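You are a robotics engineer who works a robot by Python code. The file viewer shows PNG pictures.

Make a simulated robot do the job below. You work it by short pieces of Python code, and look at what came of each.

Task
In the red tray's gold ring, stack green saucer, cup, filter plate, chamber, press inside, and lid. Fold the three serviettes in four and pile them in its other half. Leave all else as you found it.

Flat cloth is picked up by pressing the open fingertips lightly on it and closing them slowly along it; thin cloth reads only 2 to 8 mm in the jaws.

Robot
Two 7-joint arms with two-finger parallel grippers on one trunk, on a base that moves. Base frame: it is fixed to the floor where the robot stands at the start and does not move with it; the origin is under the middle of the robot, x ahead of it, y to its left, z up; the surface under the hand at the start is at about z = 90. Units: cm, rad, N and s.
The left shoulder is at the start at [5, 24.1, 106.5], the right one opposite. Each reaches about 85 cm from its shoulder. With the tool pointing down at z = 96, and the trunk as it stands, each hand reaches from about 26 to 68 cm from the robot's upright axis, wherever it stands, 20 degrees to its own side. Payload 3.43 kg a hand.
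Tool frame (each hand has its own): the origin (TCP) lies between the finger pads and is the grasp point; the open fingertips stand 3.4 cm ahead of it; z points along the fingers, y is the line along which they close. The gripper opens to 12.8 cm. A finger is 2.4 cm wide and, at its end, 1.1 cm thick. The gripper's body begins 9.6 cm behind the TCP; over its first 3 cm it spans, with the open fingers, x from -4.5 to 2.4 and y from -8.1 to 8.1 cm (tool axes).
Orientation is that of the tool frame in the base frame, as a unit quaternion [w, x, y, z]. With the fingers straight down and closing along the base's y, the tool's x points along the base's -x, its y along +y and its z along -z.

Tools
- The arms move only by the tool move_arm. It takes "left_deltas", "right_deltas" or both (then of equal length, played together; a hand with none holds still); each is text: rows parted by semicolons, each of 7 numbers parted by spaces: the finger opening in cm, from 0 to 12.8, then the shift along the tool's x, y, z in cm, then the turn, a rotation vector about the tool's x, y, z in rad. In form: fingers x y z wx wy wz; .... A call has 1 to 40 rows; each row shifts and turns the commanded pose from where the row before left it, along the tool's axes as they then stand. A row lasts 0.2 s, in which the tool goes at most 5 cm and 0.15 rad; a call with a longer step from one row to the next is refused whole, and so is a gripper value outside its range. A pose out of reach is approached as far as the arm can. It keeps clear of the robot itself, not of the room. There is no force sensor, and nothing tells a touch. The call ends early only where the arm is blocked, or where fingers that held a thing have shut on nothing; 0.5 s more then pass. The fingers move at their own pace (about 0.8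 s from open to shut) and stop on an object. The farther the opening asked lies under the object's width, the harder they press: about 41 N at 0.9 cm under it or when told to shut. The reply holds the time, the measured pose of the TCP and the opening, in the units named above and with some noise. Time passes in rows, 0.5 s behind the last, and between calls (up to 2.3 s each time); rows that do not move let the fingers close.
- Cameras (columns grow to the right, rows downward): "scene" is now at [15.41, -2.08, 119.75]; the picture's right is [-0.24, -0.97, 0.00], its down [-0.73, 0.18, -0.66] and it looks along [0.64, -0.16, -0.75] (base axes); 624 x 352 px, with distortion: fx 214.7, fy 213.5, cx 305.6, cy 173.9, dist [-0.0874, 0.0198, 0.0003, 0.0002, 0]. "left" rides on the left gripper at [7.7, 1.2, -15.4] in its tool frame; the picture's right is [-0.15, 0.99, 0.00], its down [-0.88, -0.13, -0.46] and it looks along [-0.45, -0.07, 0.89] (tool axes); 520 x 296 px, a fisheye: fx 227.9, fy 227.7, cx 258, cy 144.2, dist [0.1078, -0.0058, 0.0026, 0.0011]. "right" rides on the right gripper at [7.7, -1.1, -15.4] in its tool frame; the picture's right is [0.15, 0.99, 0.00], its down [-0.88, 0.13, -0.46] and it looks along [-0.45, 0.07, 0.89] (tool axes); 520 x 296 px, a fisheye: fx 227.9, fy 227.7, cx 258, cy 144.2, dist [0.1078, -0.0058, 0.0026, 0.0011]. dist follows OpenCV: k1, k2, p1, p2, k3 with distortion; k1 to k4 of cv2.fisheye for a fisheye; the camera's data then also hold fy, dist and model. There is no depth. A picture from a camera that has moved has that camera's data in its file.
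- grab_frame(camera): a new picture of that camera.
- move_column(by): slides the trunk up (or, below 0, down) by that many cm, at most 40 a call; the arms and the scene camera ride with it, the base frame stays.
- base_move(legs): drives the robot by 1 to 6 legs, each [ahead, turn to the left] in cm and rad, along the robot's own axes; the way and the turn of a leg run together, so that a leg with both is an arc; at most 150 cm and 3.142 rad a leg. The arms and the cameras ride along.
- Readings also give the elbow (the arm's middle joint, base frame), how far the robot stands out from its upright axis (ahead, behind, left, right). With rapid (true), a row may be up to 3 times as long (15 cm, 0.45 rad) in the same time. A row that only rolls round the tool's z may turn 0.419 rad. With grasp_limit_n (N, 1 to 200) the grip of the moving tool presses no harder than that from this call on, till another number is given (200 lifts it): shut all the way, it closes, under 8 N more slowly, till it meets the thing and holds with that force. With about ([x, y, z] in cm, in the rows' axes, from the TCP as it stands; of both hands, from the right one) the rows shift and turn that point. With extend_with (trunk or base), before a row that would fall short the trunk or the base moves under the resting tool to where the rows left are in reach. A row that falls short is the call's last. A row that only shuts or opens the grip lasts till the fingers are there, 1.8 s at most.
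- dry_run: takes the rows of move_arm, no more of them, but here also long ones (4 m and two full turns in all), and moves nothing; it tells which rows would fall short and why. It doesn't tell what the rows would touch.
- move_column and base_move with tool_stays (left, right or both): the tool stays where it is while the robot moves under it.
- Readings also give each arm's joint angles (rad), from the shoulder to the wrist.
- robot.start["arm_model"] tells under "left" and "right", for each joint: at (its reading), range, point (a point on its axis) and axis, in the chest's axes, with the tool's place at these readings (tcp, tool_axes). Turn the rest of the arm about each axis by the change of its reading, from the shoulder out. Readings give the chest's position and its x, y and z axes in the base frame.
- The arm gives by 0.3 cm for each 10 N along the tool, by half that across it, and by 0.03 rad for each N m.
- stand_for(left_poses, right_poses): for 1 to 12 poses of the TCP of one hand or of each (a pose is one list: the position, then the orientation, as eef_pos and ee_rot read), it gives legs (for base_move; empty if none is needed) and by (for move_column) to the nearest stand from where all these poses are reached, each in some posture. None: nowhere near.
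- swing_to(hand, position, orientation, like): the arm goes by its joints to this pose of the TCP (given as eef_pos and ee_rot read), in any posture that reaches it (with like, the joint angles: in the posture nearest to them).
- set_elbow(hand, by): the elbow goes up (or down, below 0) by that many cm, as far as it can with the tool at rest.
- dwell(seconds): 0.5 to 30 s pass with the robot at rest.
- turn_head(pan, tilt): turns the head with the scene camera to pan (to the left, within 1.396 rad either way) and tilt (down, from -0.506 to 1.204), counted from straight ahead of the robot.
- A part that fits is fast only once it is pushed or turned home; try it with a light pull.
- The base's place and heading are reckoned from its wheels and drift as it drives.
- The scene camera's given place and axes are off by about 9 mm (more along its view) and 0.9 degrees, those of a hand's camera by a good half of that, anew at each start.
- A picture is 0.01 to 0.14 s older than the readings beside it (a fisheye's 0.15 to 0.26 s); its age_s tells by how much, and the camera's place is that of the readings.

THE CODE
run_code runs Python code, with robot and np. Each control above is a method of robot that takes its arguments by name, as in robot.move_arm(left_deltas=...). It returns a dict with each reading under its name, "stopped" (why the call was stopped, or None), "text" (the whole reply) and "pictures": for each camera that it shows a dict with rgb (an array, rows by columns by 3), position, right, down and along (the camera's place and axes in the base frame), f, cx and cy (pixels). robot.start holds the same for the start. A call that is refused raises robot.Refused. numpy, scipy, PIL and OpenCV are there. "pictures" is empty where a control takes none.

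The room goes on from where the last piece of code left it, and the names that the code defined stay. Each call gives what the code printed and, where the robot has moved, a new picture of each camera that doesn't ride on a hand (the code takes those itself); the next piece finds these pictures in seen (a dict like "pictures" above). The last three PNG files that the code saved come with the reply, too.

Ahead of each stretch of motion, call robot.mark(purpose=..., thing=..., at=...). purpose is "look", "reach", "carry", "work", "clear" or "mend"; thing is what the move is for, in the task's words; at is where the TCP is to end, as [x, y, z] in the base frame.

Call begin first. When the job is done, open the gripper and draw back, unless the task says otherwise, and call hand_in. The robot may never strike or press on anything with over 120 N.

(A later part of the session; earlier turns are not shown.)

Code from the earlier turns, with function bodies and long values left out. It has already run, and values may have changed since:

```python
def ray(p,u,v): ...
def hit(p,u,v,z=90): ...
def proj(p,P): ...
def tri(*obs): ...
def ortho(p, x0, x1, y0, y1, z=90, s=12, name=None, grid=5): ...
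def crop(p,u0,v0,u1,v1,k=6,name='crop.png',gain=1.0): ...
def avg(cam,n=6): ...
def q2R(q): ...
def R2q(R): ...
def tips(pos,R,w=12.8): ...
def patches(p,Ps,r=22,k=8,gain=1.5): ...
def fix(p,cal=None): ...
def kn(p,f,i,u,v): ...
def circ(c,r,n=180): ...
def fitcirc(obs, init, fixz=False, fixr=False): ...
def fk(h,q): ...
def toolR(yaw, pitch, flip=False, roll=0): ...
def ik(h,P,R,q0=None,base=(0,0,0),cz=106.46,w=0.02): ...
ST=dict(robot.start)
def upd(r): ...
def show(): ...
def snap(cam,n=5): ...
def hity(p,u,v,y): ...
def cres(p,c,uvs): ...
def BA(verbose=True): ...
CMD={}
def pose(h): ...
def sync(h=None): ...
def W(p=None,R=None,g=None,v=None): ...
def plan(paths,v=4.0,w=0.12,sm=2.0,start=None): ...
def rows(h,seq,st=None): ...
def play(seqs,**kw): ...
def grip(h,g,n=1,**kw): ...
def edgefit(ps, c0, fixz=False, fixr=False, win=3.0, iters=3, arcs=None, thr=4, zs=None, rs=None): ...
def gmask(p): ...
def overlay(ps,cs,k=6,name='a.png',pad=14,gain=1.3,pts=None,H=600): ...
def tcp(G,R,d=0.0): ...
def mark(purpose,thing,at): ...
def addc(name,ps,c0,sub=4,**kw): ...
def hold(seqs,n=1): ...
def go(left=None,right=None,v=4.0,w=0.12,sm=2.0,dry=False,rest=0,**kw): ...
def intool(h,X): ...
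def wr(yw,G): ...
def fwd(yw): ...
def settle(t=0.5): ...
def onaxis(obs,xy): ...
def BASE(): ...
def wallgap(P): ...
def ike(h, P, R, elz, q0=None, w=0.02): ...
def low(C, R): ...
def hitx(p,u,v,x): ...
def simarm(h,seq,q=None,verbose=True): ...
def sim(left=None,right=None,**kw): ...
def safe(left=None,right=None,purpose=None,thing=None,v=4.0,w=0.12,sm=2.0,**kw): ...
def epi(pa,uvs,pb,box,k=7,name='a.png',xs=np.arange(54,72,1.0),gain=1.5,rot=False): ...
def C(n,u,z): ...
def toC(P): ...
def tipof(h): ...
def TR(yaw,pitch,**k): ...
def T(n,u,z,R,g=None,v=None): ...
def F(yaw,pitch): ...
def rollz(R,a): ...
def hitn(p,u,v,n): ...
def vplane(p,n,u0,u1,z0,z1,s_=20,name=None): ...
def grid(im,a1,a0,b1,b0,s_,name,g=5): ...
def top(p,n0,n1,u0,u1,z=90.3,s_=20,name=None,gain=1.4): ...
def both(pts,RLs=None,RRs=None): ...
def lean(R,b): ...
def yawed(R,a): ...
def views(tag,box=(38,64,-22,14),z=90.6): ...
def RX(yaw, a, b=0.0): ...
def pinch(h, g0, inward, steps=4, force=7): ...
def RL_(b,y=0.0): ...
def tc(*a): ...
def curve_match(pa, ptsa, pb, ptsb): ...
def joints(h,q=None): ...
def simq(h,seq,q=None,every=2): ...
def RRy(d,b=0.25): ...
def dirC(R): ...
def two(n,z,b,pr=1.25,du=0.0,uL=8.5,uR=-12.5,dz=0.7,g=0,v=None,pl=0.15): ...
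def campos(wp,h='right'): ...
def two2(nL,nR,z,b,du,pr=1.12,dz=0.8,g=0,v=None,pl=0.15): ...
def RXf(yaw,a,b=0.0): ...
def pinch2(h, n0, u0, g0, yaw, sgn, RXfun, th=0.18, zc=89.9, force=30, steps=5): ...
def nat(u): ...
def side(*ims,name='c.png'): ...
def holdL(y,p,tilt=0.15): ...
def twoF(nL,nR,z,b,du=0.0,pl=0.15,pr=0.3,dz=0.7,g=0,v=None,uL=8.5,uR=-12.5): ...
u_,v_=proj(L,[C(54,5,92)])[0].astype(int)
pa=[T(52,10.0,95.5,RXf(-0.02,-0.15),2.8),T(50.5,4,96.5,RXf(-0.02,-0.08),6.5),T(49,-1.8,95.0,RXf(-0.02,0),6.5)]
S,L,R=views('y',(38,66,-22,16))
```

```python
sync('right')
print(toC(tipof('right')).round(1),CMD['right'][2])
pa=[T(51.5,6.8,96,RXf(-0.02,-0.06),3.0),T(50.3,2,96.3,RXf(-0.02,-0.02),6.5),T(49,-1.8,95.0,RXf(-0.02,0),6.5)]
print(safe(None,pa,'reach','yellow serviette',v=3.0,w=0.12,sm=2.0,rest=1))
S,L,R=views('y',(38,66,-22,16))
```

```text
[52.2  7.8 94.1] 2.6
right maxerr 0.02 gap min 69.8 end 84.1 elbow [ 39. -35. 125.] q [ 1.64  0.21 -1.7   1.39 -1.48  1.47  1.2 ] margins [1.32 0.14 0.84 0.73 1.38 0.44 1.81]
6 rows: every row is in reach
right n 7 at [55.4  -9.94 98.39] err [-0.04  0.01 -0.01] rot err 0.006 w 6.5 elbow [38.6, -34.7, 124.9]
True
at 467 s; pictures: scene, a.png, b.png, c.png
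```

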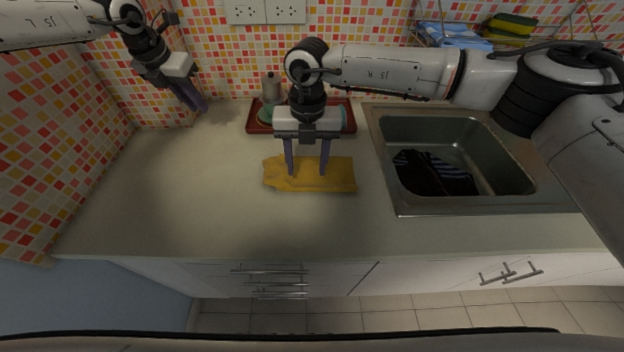

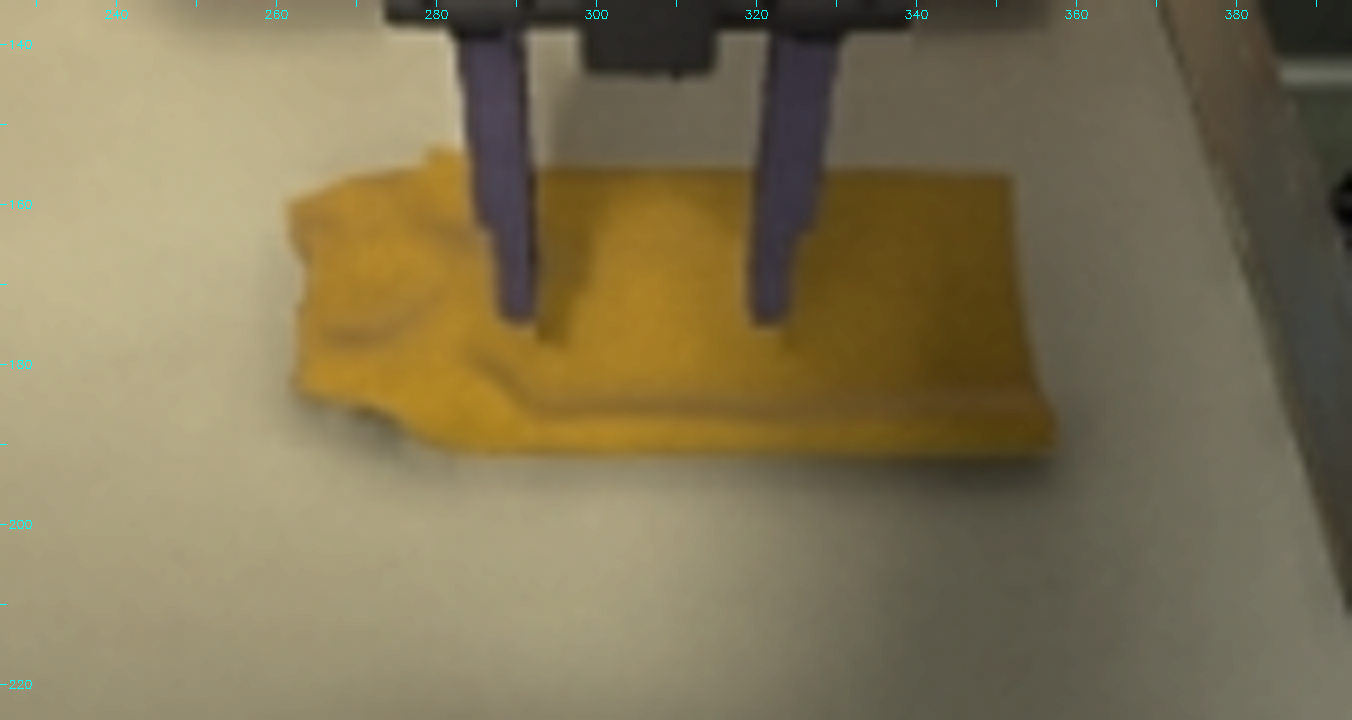

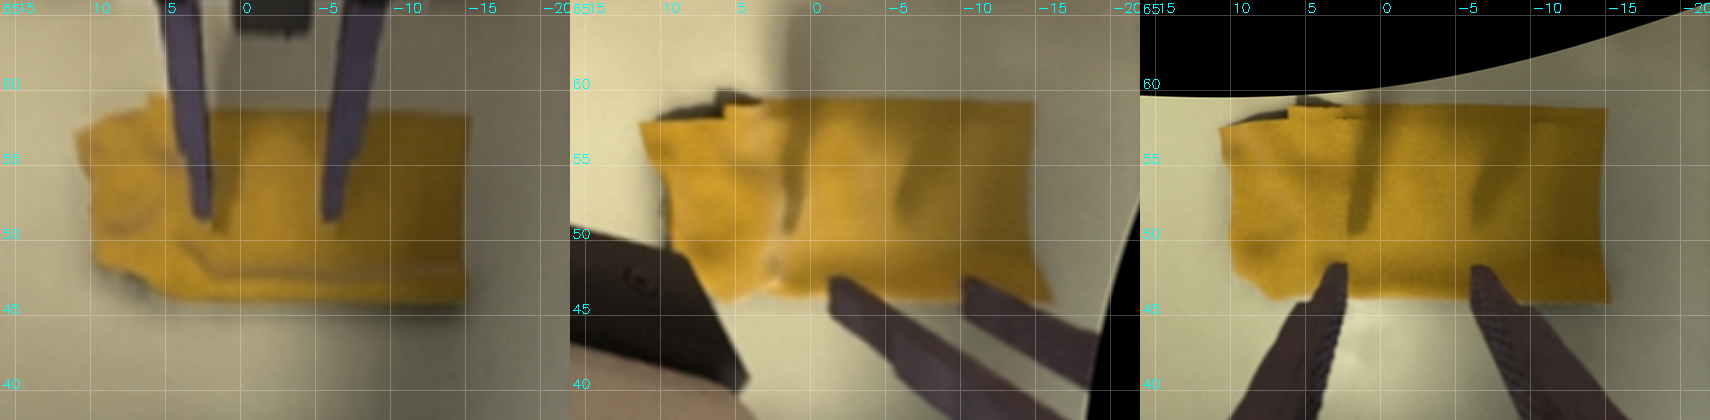

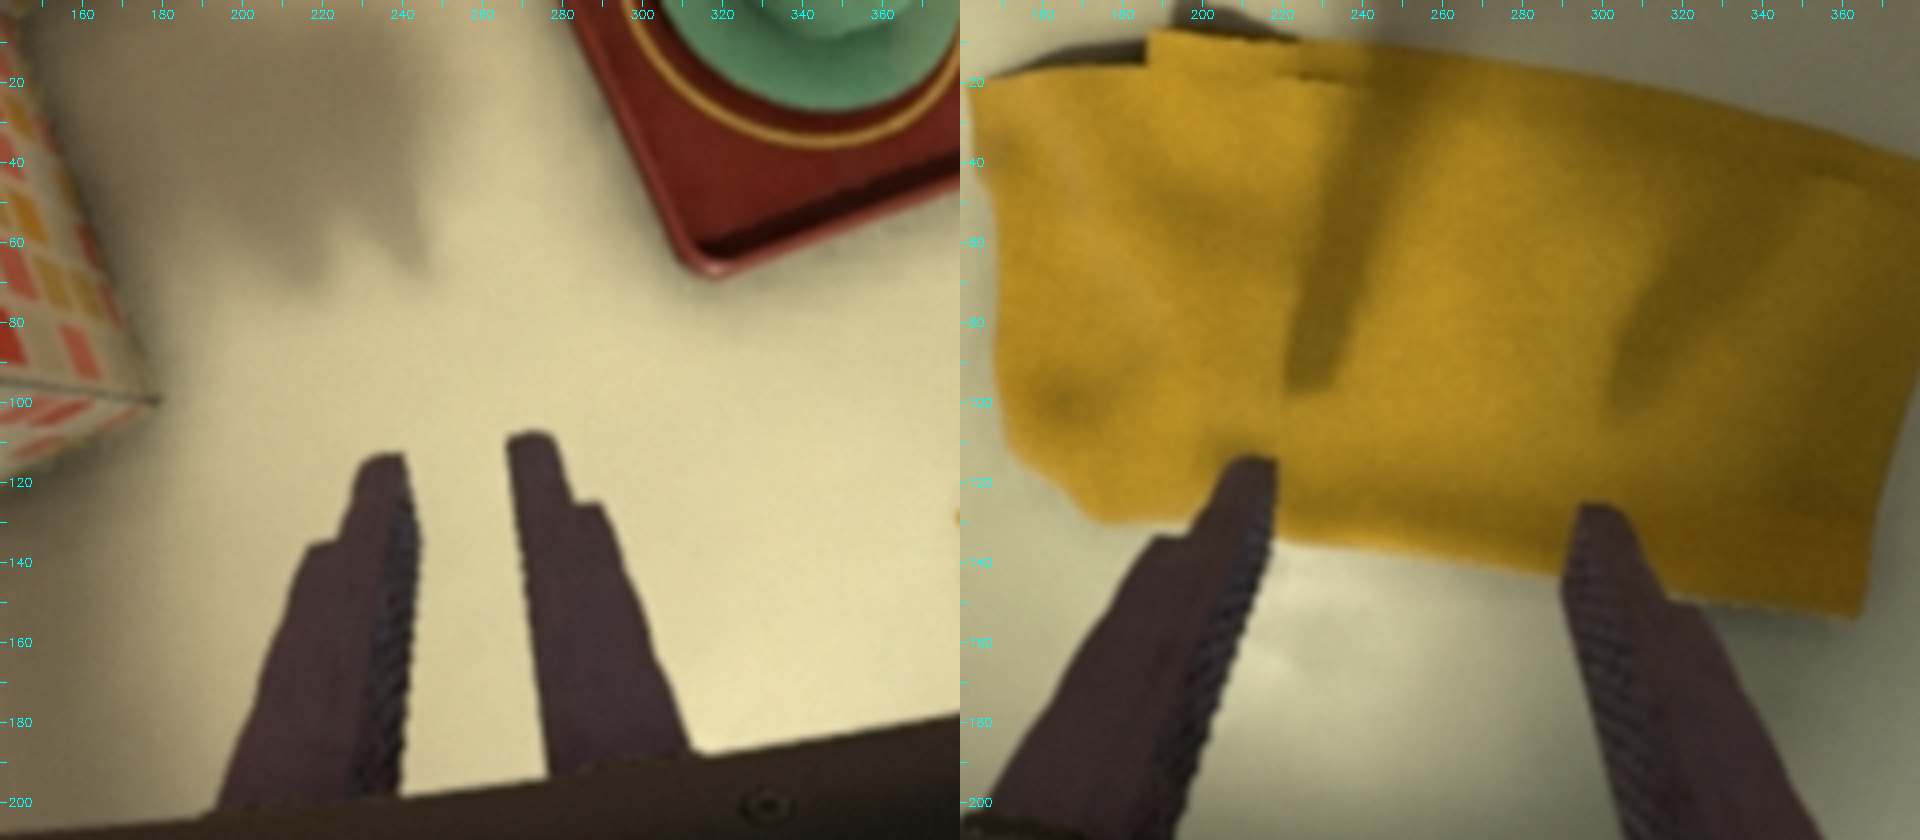

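```python
Rr=RXf(-0.02,0)
mark('reach','yellow serviette',C(48.9,-1.9,93.45))
go(right=[T(48.9,-1.9,91.2,Rr,5.6,2.2),T(48.9,-1.9,90.02,Rr,5.6,0.8)],sm=1,rest=1)
p=CMD['right'][0]
play({'right':[(p,Rr,g) for g in (4.9,4.2,3.5,2.8,2.1,1.4,0,0)]},grasp_limit_n=30)
print(ST['right_width'],toC(tipof('right')).round(2))
S,L,R=views('y',(38,66,-22,16))
```

```text
right n 6 at [ 55.33 -10.05  93.55] err [ 0.   -0.01  0.13] rot err 0.006 w 5.51 elbow [38.7, -34.5, 122.3]
right n 8 at [55.29 -9.98 93.54] err [-0.04  0.06  0.12] rot err 0.008 w 0.23 elbow [38.7, -34.4, 122.4]
0.23 [48.87 -1.87 90.14]
at 483 s; pictures: scene, a.png, b.png, c.png
```

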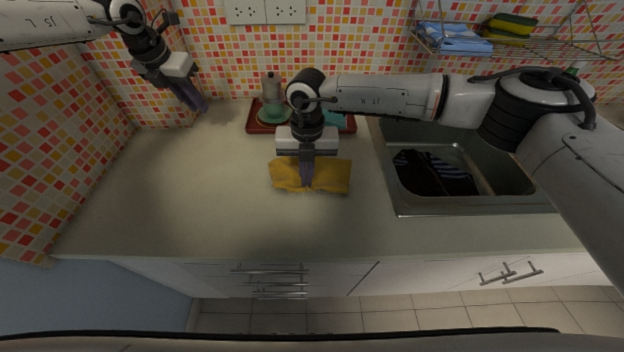

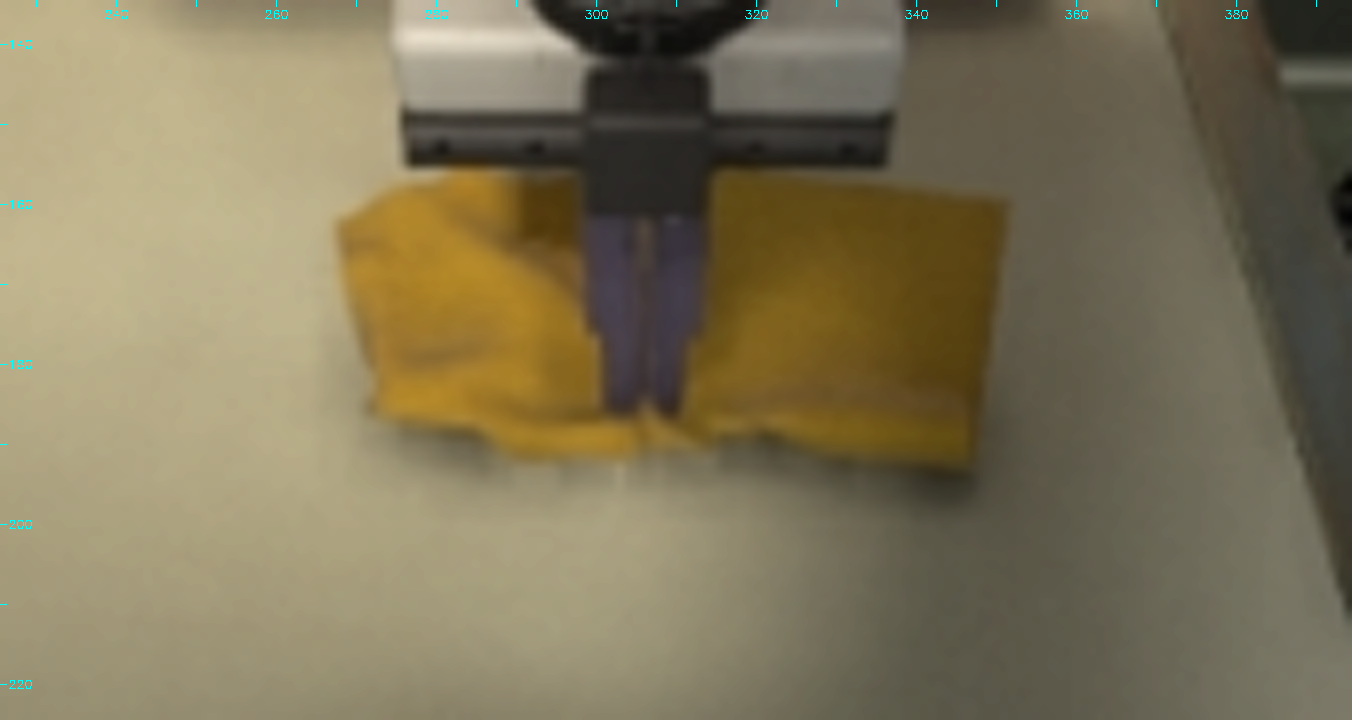

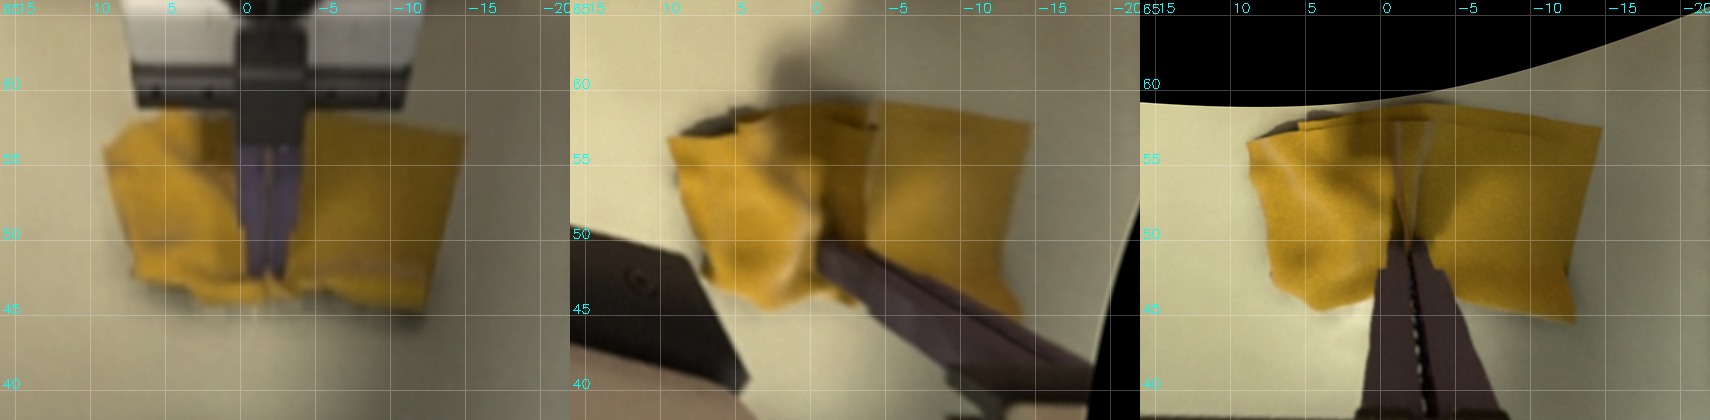

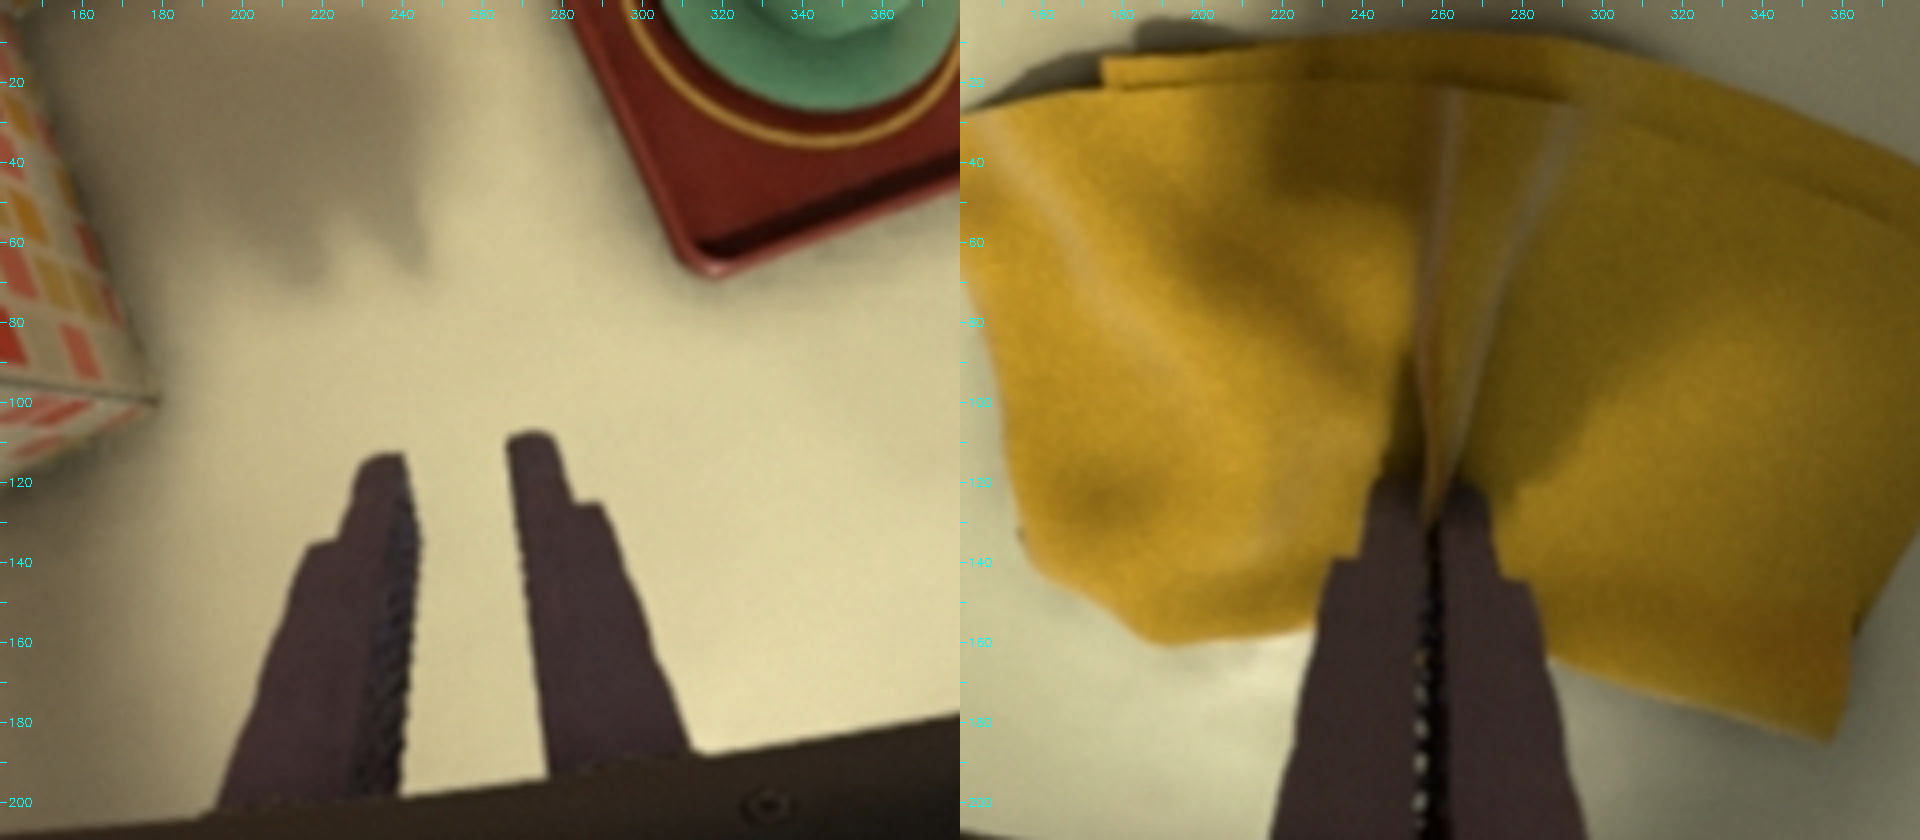

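```python
S,L,R=snap('scene',10),snap('left',10),snap('right',10)
crop(S,264,150,356,202,16,'a.png',1.5)
u_,v_=proj(L,[C(52,-2,91)])[0].astype(int);print(u_,v_)
crop(L,u_-65,v_-65,min(u_+55,520),v_+60,9,'b.png',1.5)
crop(R,170,0,350,170,6,'c.png',1.6)
print([robot.grab_frame(camera='right').get('right_width') for i in range(2)])
```

```text
454 131
[None, None]
at 483 s; pictures: a.png, b.png, c.png
```

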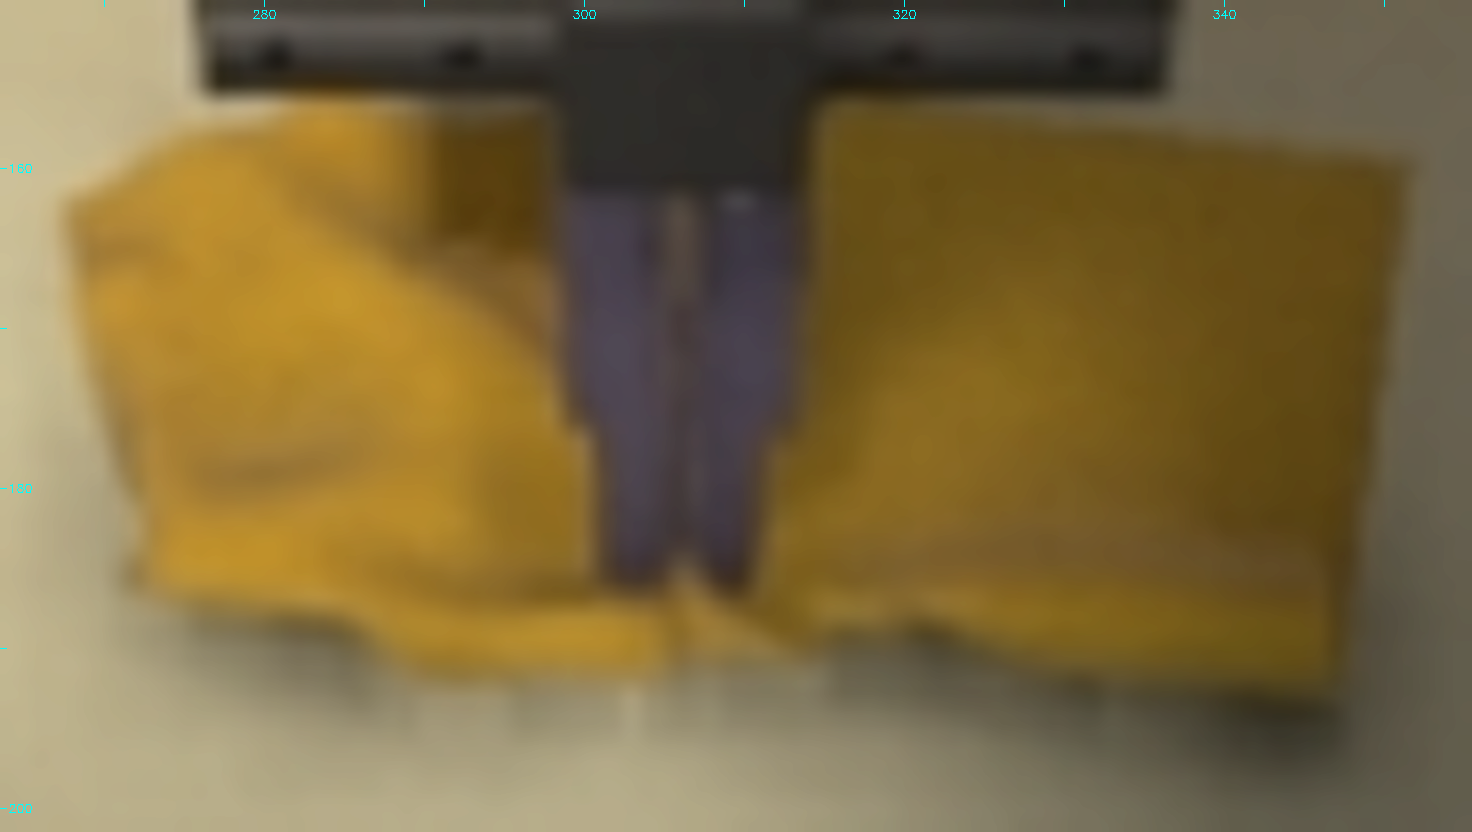

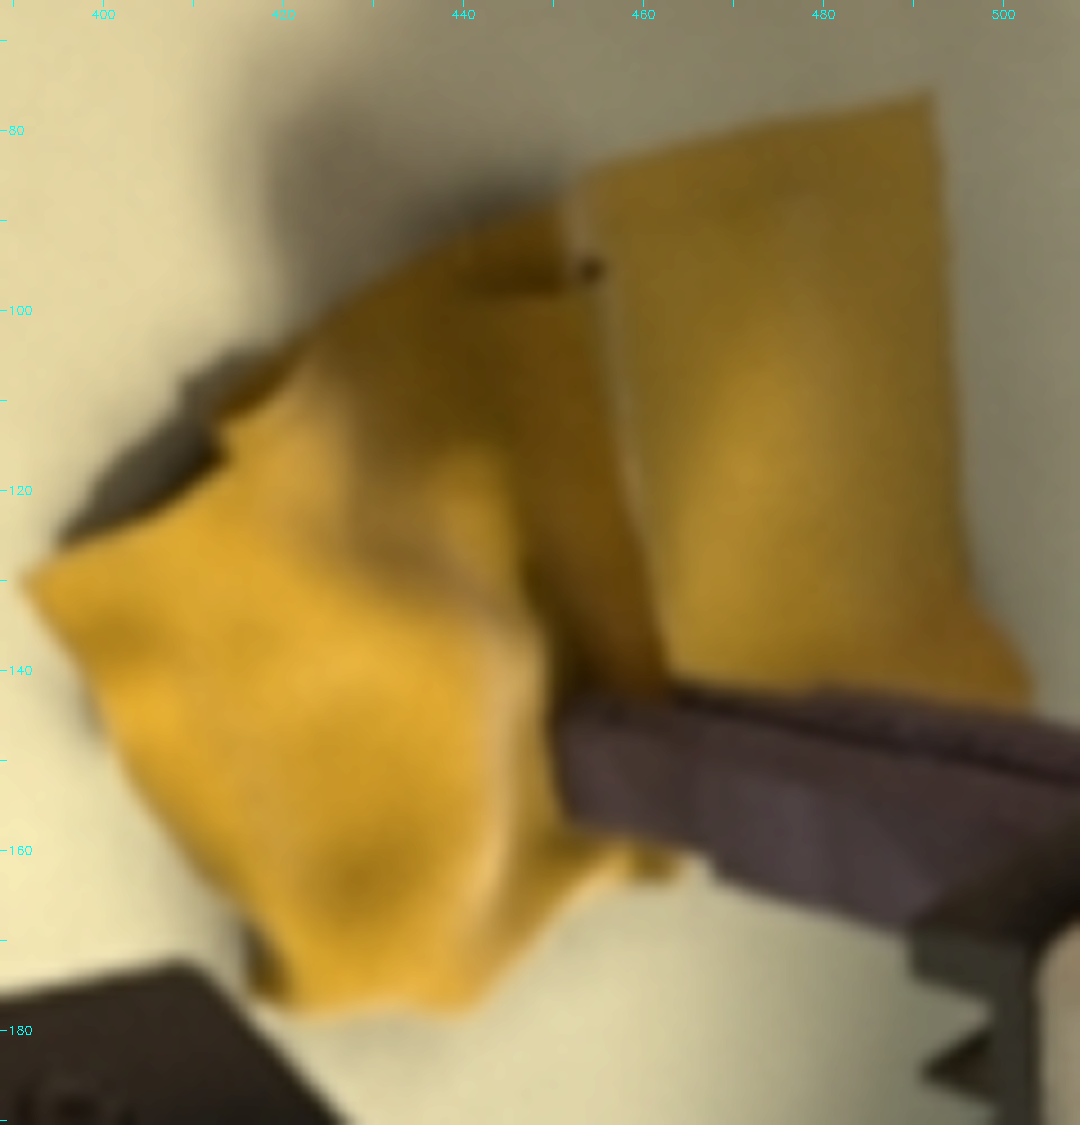

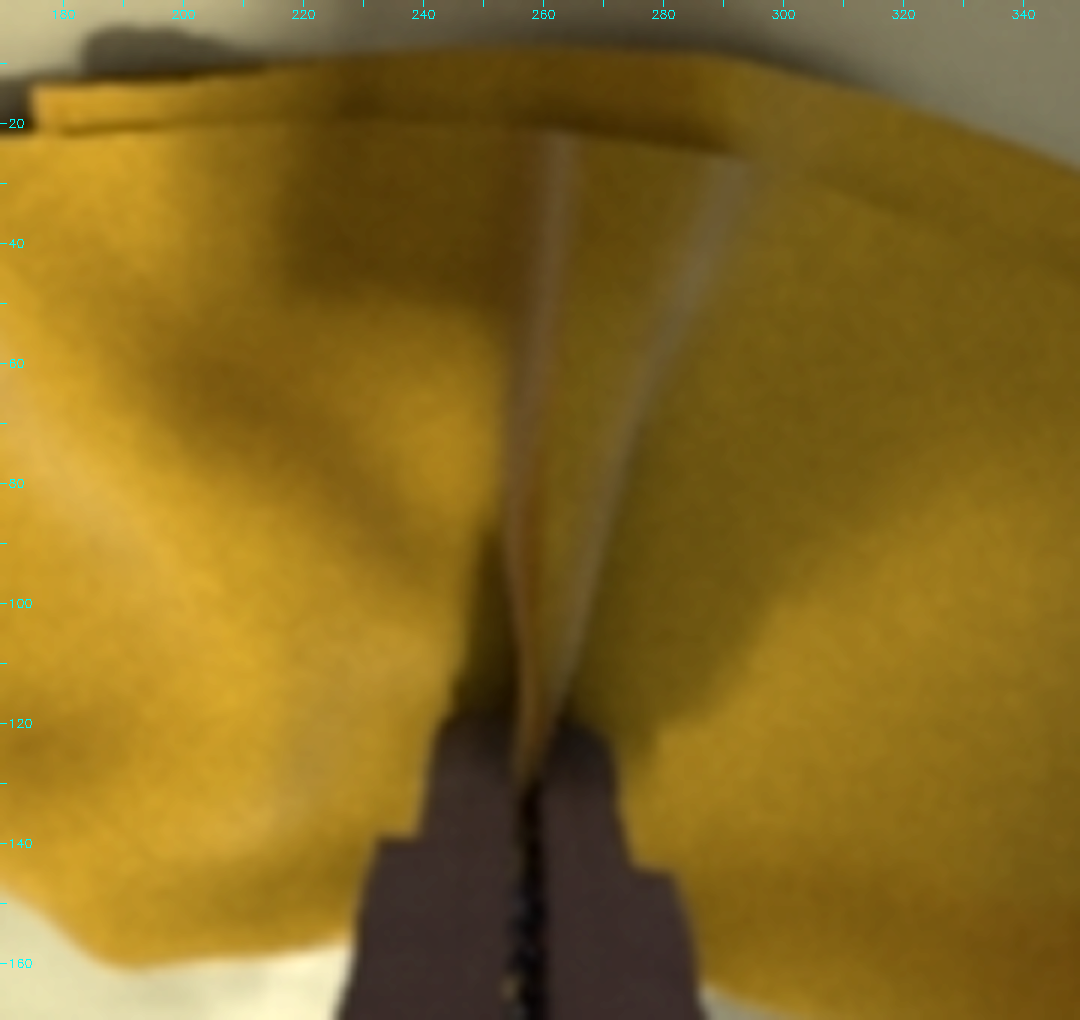

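```python
mark('work','yellow serviette',C(48.9,-1.9,97.4))
go(right=[T(48.9,-1.9,94.0,Rr,0,1.6)],sm=1.5,rest=1)
S,L,R=snap('scene',10),snap('left',10),snap('right',10)
crop(S,264,145,356,202,16,'a.png',1.5)
u_,v_=proj(L,[C(52,-2,92)])[0].astype(int);print(u_,v_)
crop(L,u_-65,v_-65,min(u_+55,520),v_+60,9,'b.png',1.5)
crop(R,170,0,350,190,5,'c.png',1.6)
```

```text
right n 5 at [55.28 -9.97 97.43] err [-0.05  0.07  0.03] rot err 0.008 w 0.23 elbow [38.6, -34.7, 124.3]
459 131
at 484 s; pictures: scene, a.png, b.png, c.png
```

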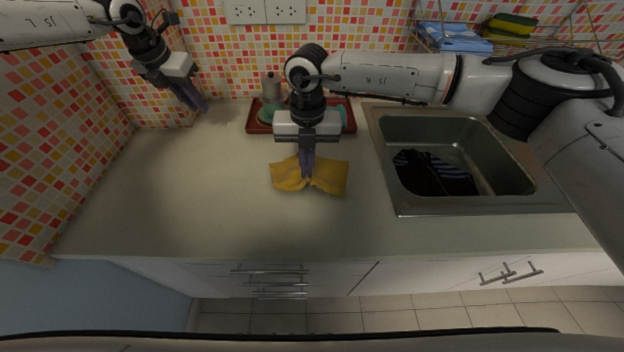

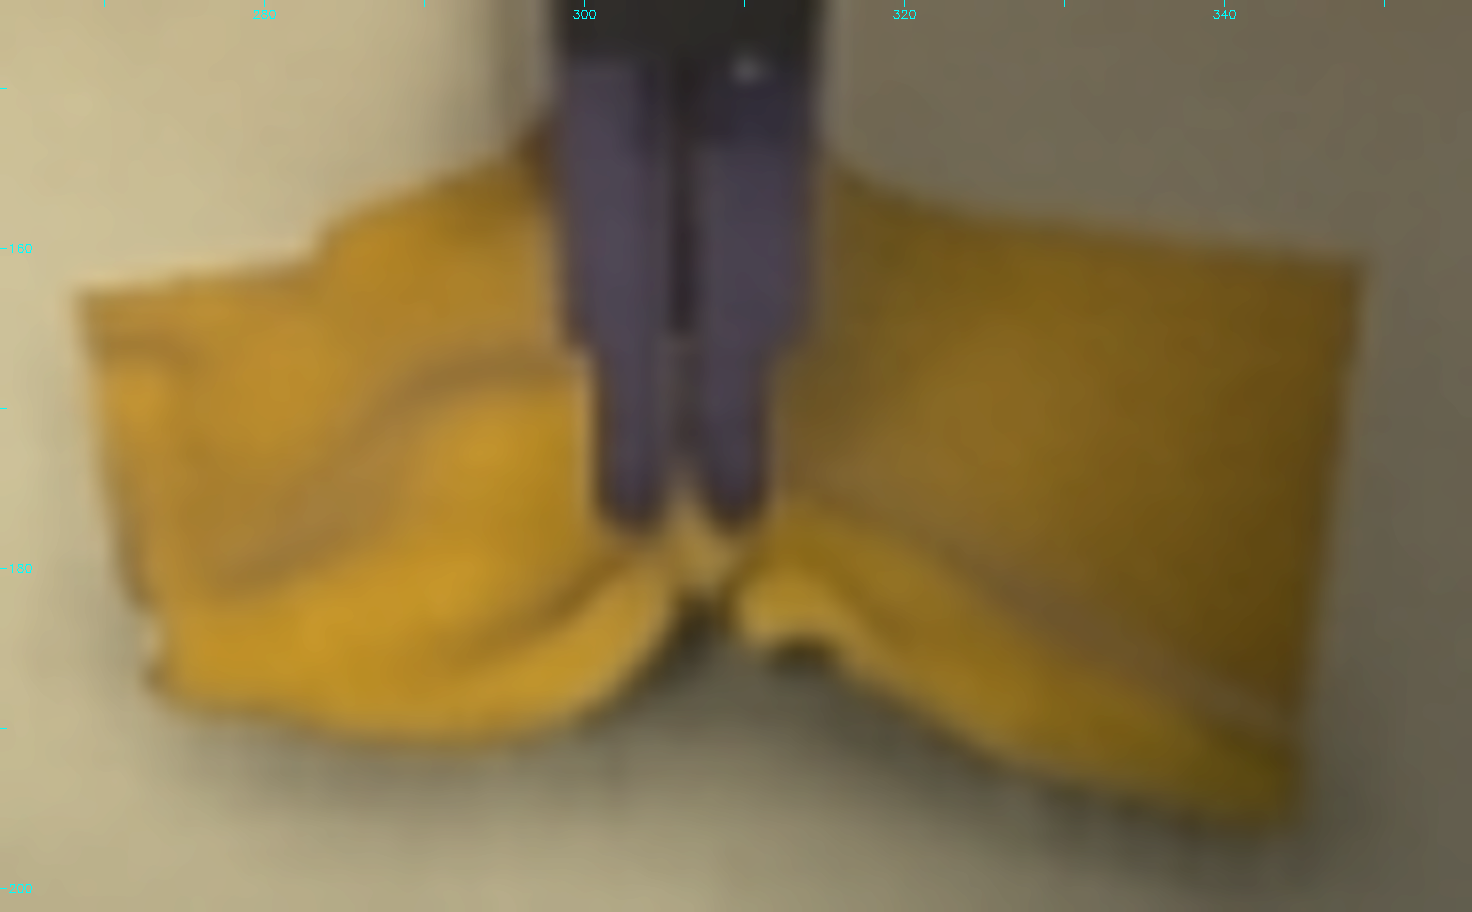

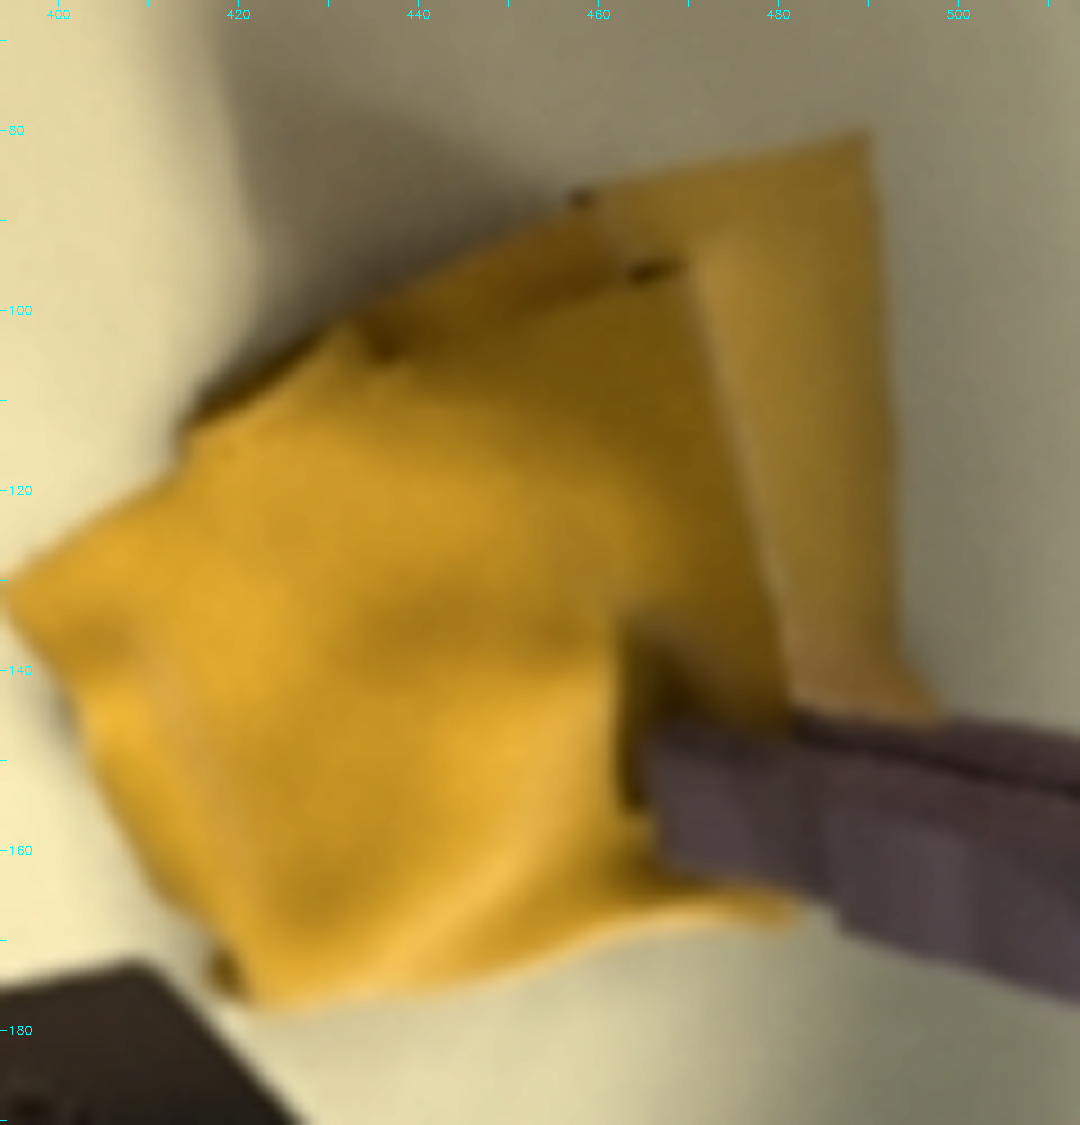

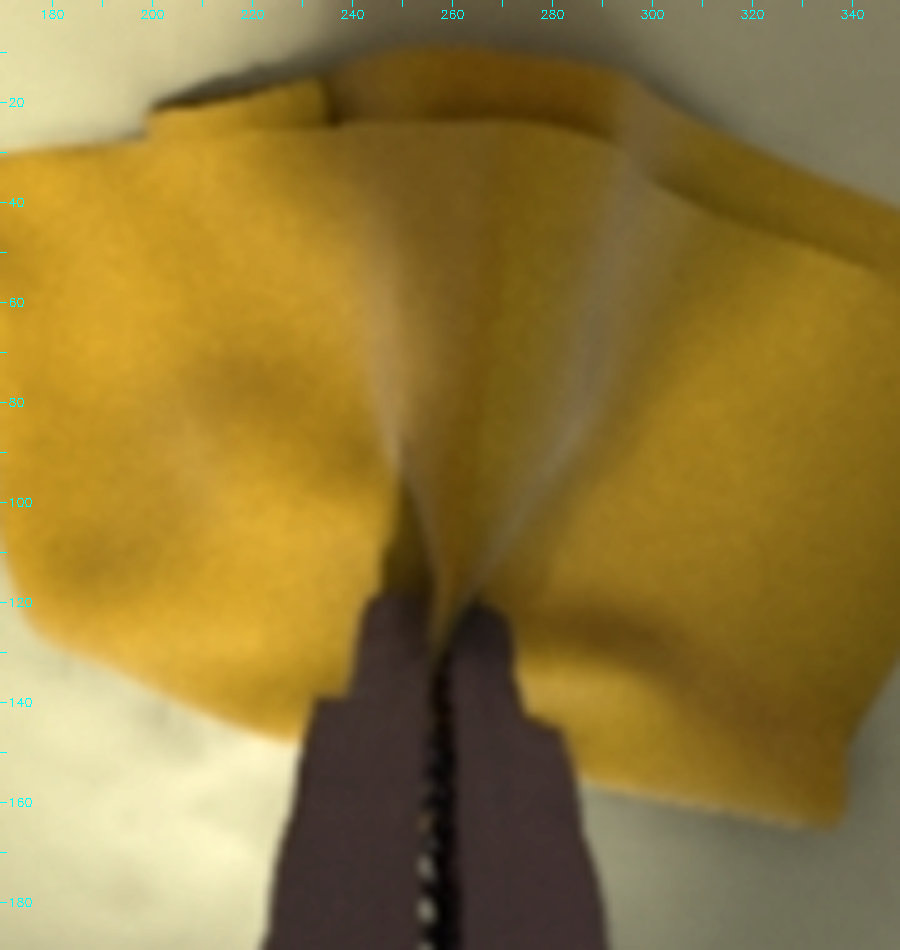

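```python
pa=[T(49.0,-2.2,99,RXf(-0.02,0,-0.08),0),T(49.0,-3.5,105.5,RXf(-0.02,0,-0.28),0)]
print(safe(None,pa,'work','yellow serviette',v=2.4,w=0.1,sm=2.0,rest=2))
S,L,R=snap('scene',10),snap('left',10),snap('right',10)
crop(S,274,125,350,205,12,'a.png',1.5)
u_,v_=proj(L,[C(52,-3,99)])[0].astype(int);print(u_,v_)
crop(L,u_-75,v_-65,min(u_+55,520),v_+70,8,'b.png',1.5)
crop(R,170,0,350,190,5,'c.png',1.6)
```

```text
right maxerr 0.02 gap min 80.5 end 80.5 elbow [ 39. -31. 128.] q [ 1.74  0.09 -1.58  0.95 -1.21  1.85  0.93] margins [1.23 0.5  0.87 0.92 1.38 0.16 1.81]
7 rows: every row is in reach
right n 9 at [ 56.13 -11.77 108.89] err [-0.01  0.01  0.12] rot err 0.005 w 0.23 elbow [39.0, -31.2, 128.1]
True
498 133
at 487 s; pictures: scene, a.png, b.png, c.png
```

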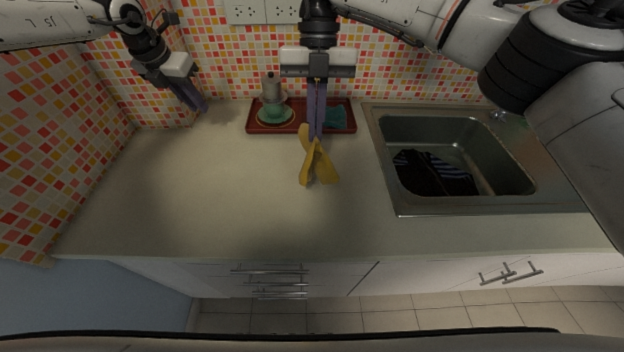

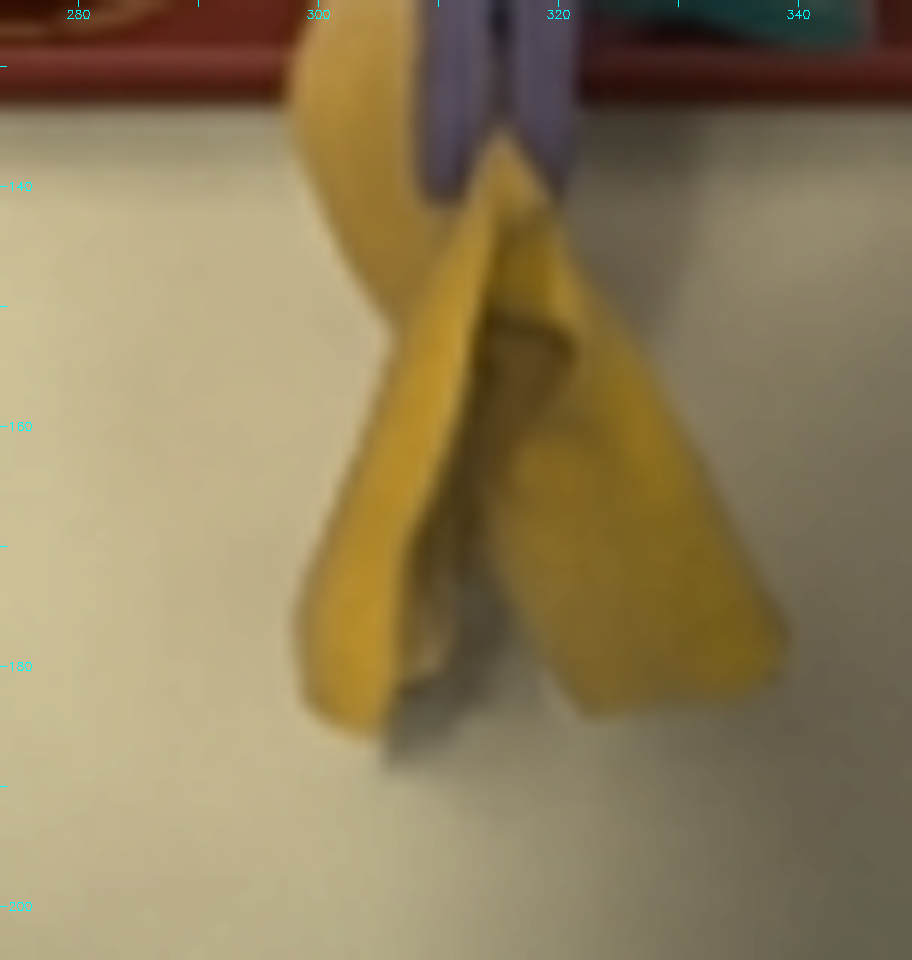

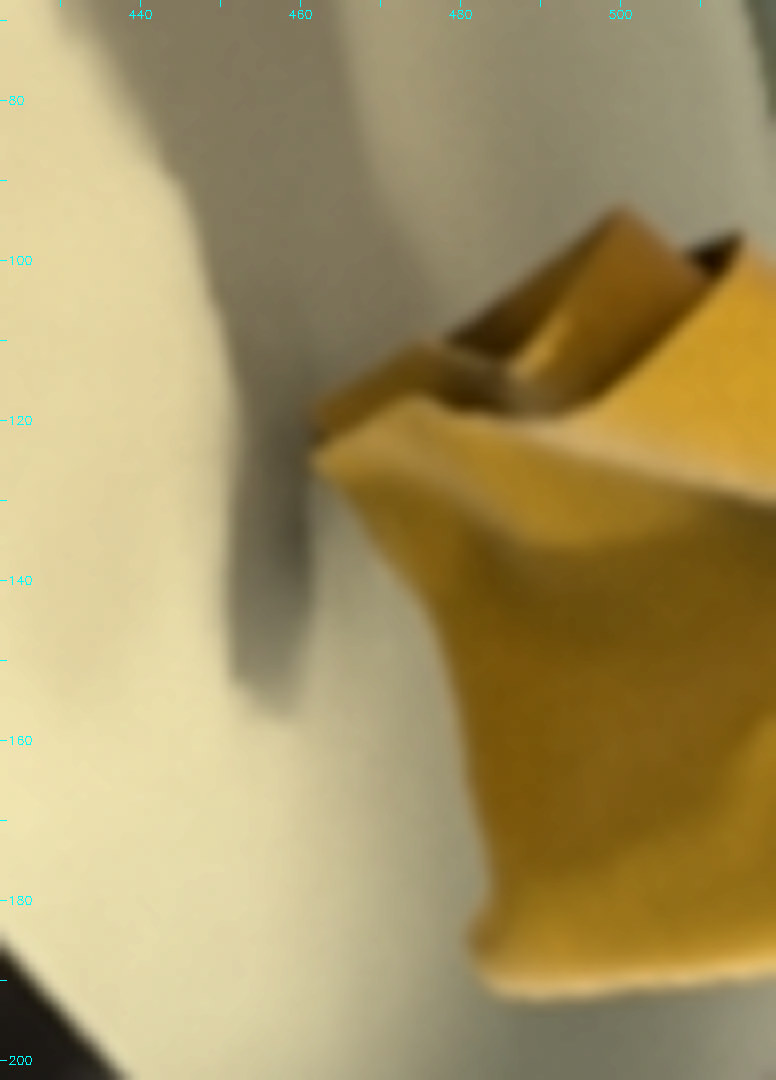

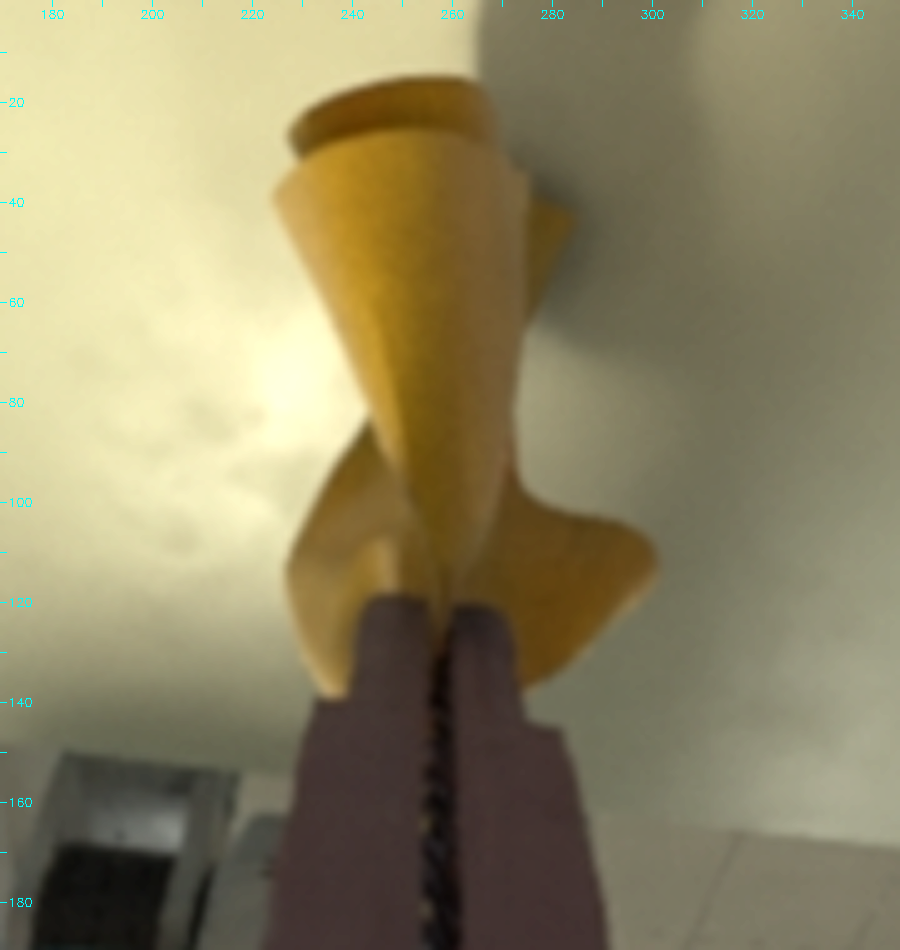

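```python
p_,R_=pose('right');tp=tipof('right')
def rel(X): return ((X-tp)@R_).round(1)
for nm,obs in [('T ridge',((L,515,96),(R,266,27))),('B ridge',((L,500,93),(R,262,16))),('left closed',((L,484,190),(S,302,185))),('right closed',((S,339,178),(R,301,111))),('far corner',((L,461,123),(S,312,172))),('farR',((R,284,42),(S,324,165)))]:
    X,res=tri(*obs);print(nm,toC(X).round(1),res,'tool',rel(X))
for z in (90.5,91.5,92.5): print(toC(hit(L,461,123,z)).round(1),rel(hit(L,461,123,z)),toC(hit(R,284,42,z)).round(1),rel(hit(R,284,42,z)))
print(toC(hit(L,455,135,90)).round(1))
crop(L,420,60,520,220,6,'b.png',1.5)
```

```text
T ridge [ 57.3  -3.1 102.7] [0.03, 0.03] tool [ 8.8 -0.6  0.6]
B ridge [ 57.8  -2.7 100.8] [0.12, 0.12] tool [ 9.8 -1.   2.2]
left closed [43.4 -0.7 96.8] [0.04, 0.04] tool [-3.  -2.7 10. ]
right closed [45.7 -9.4 96.4] [0.04, 0.04] tool [-0.5  6.   9.8]
far corner [52.6 -3.7 90.7] [0.31, 0.31] tool [ 7.6  0.1 13.4]
farR [53.2 -6.3 92.6] [0.41, 0.41] tool [ 7.6  2.7 11.4]
[52.6 -4.2 90.5] [ 7.6  0.7 13.5] [52.6 -6.1 90.5] [ 7.6  2.5 13.6]
[53.  -3.3 91.5] [ 7.8 -0.3 12.5] [52.9 -6.  91.5] [ 7.6  2.4 12.5]
[53.4 -2.4 92.5] [ 7.9 -1.2 11.4] [53.2 -5.9 92.5] [ 7.6  2.3 11.5]
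[51.  -2.7 90. ]
at 487 s; pictures: b.png
```

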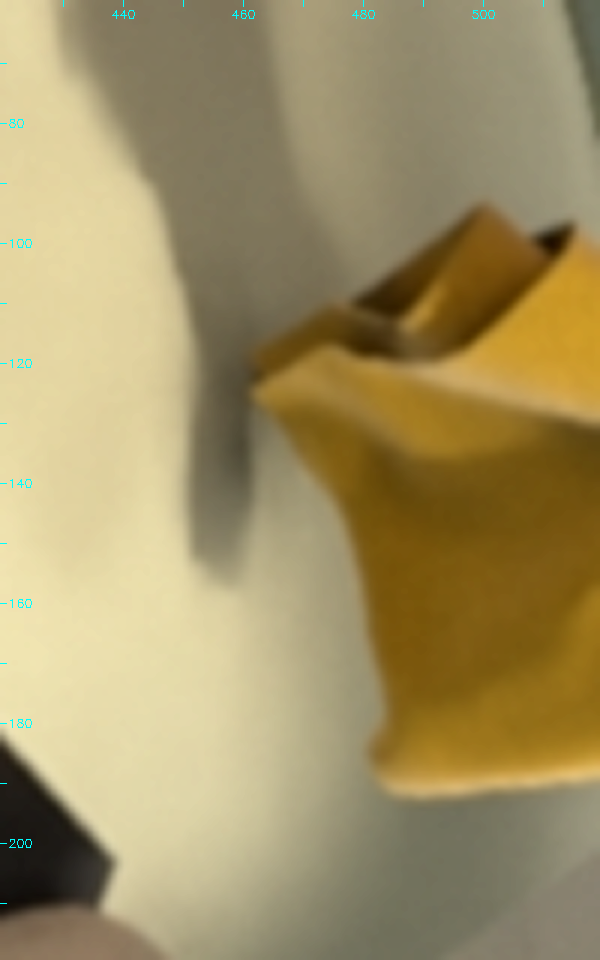

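```python
pa=[T(54.5,-5.5,106.8,lean(yawed(RXf(0,0,-0.16),0.9),0.12),0),T(60,-8.3,106.3,RL_(0.25,0.23),0),T(58.6,-8.9,103,RL_(0.3,0.23),0,2.2),T(53,-10.4,97.3,RL_(0.5,0.23),0,2.2),T(48.5,-11.6,93.6,RL_(0.7,0.23),0,2.0),T(47,-12,92.2,RL_(0.75,0.23),0,1.6)]
simq('right',plan({'right':pa},3,0.13,2)['right'],every=5)
print(safe(None,pa,'work','yellow serviette',v=3,w=0.13,sm=2.0,rest=2))
S,L,R=views('y',(38,66,-22,8))
```

```text
0 [ 1.74  0.09 -1.58  0.95 -1.23  1.85  0.89] el [ 36. -25. 128.] clear 38.2 err 0.0
5 [ 1.79  0.07 -1.6   0.98 -1.38  1.82  0.31] el [ 35. -24. 130.] clear 39.5 err 0.0
10 [ 1.8   0.19 -1.6   1.16 -1.52  1.67 -0.27] el [ 35. -28. 130.] clear 39.9 err 0.0
15 [ 1.75  0.37 -1.58  1.34 -1.6   1.47 -0.82] el [ 34. -34. 128.] clear 38.2 err 0.0
20 [ 1.64  0.65 -1.7   1.94 -2.    1.25 -0.42] el [ 31. -41. 124.] clear 31.5 err 0.0
25 [ 1.44  0.81 -1.86  2.32 -2.67  1.26 -0.03] el [ 28. -45. 119.] clear 22.4 err 0.0
26 [ 1.43  0.81 -1.87  2.34 -2.7   1.26 -0.01] el [ 27. -45. 119.] clear 22.0 err 0.0
right maxerr 0.02 gap min 79.5 end 100.8 elbow [ 28. -50. 119.] q [ 1.43  0.81 -1.87  2.34 -2.7   1.26 -0.01] margins [1.16 0.46 0.7  0.18 0.16 0.15 2.11]
27 rows: every row is in reach
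right n 29 at [ 49.81 -20.07  94.77] err [ 0.02 -0.06  0.08] rot err 0.005 w 0.27 elbow [28.2, -50.2, 119.4]
True
at 493 s; pictures: scene, a.png, b.png, c.png
```

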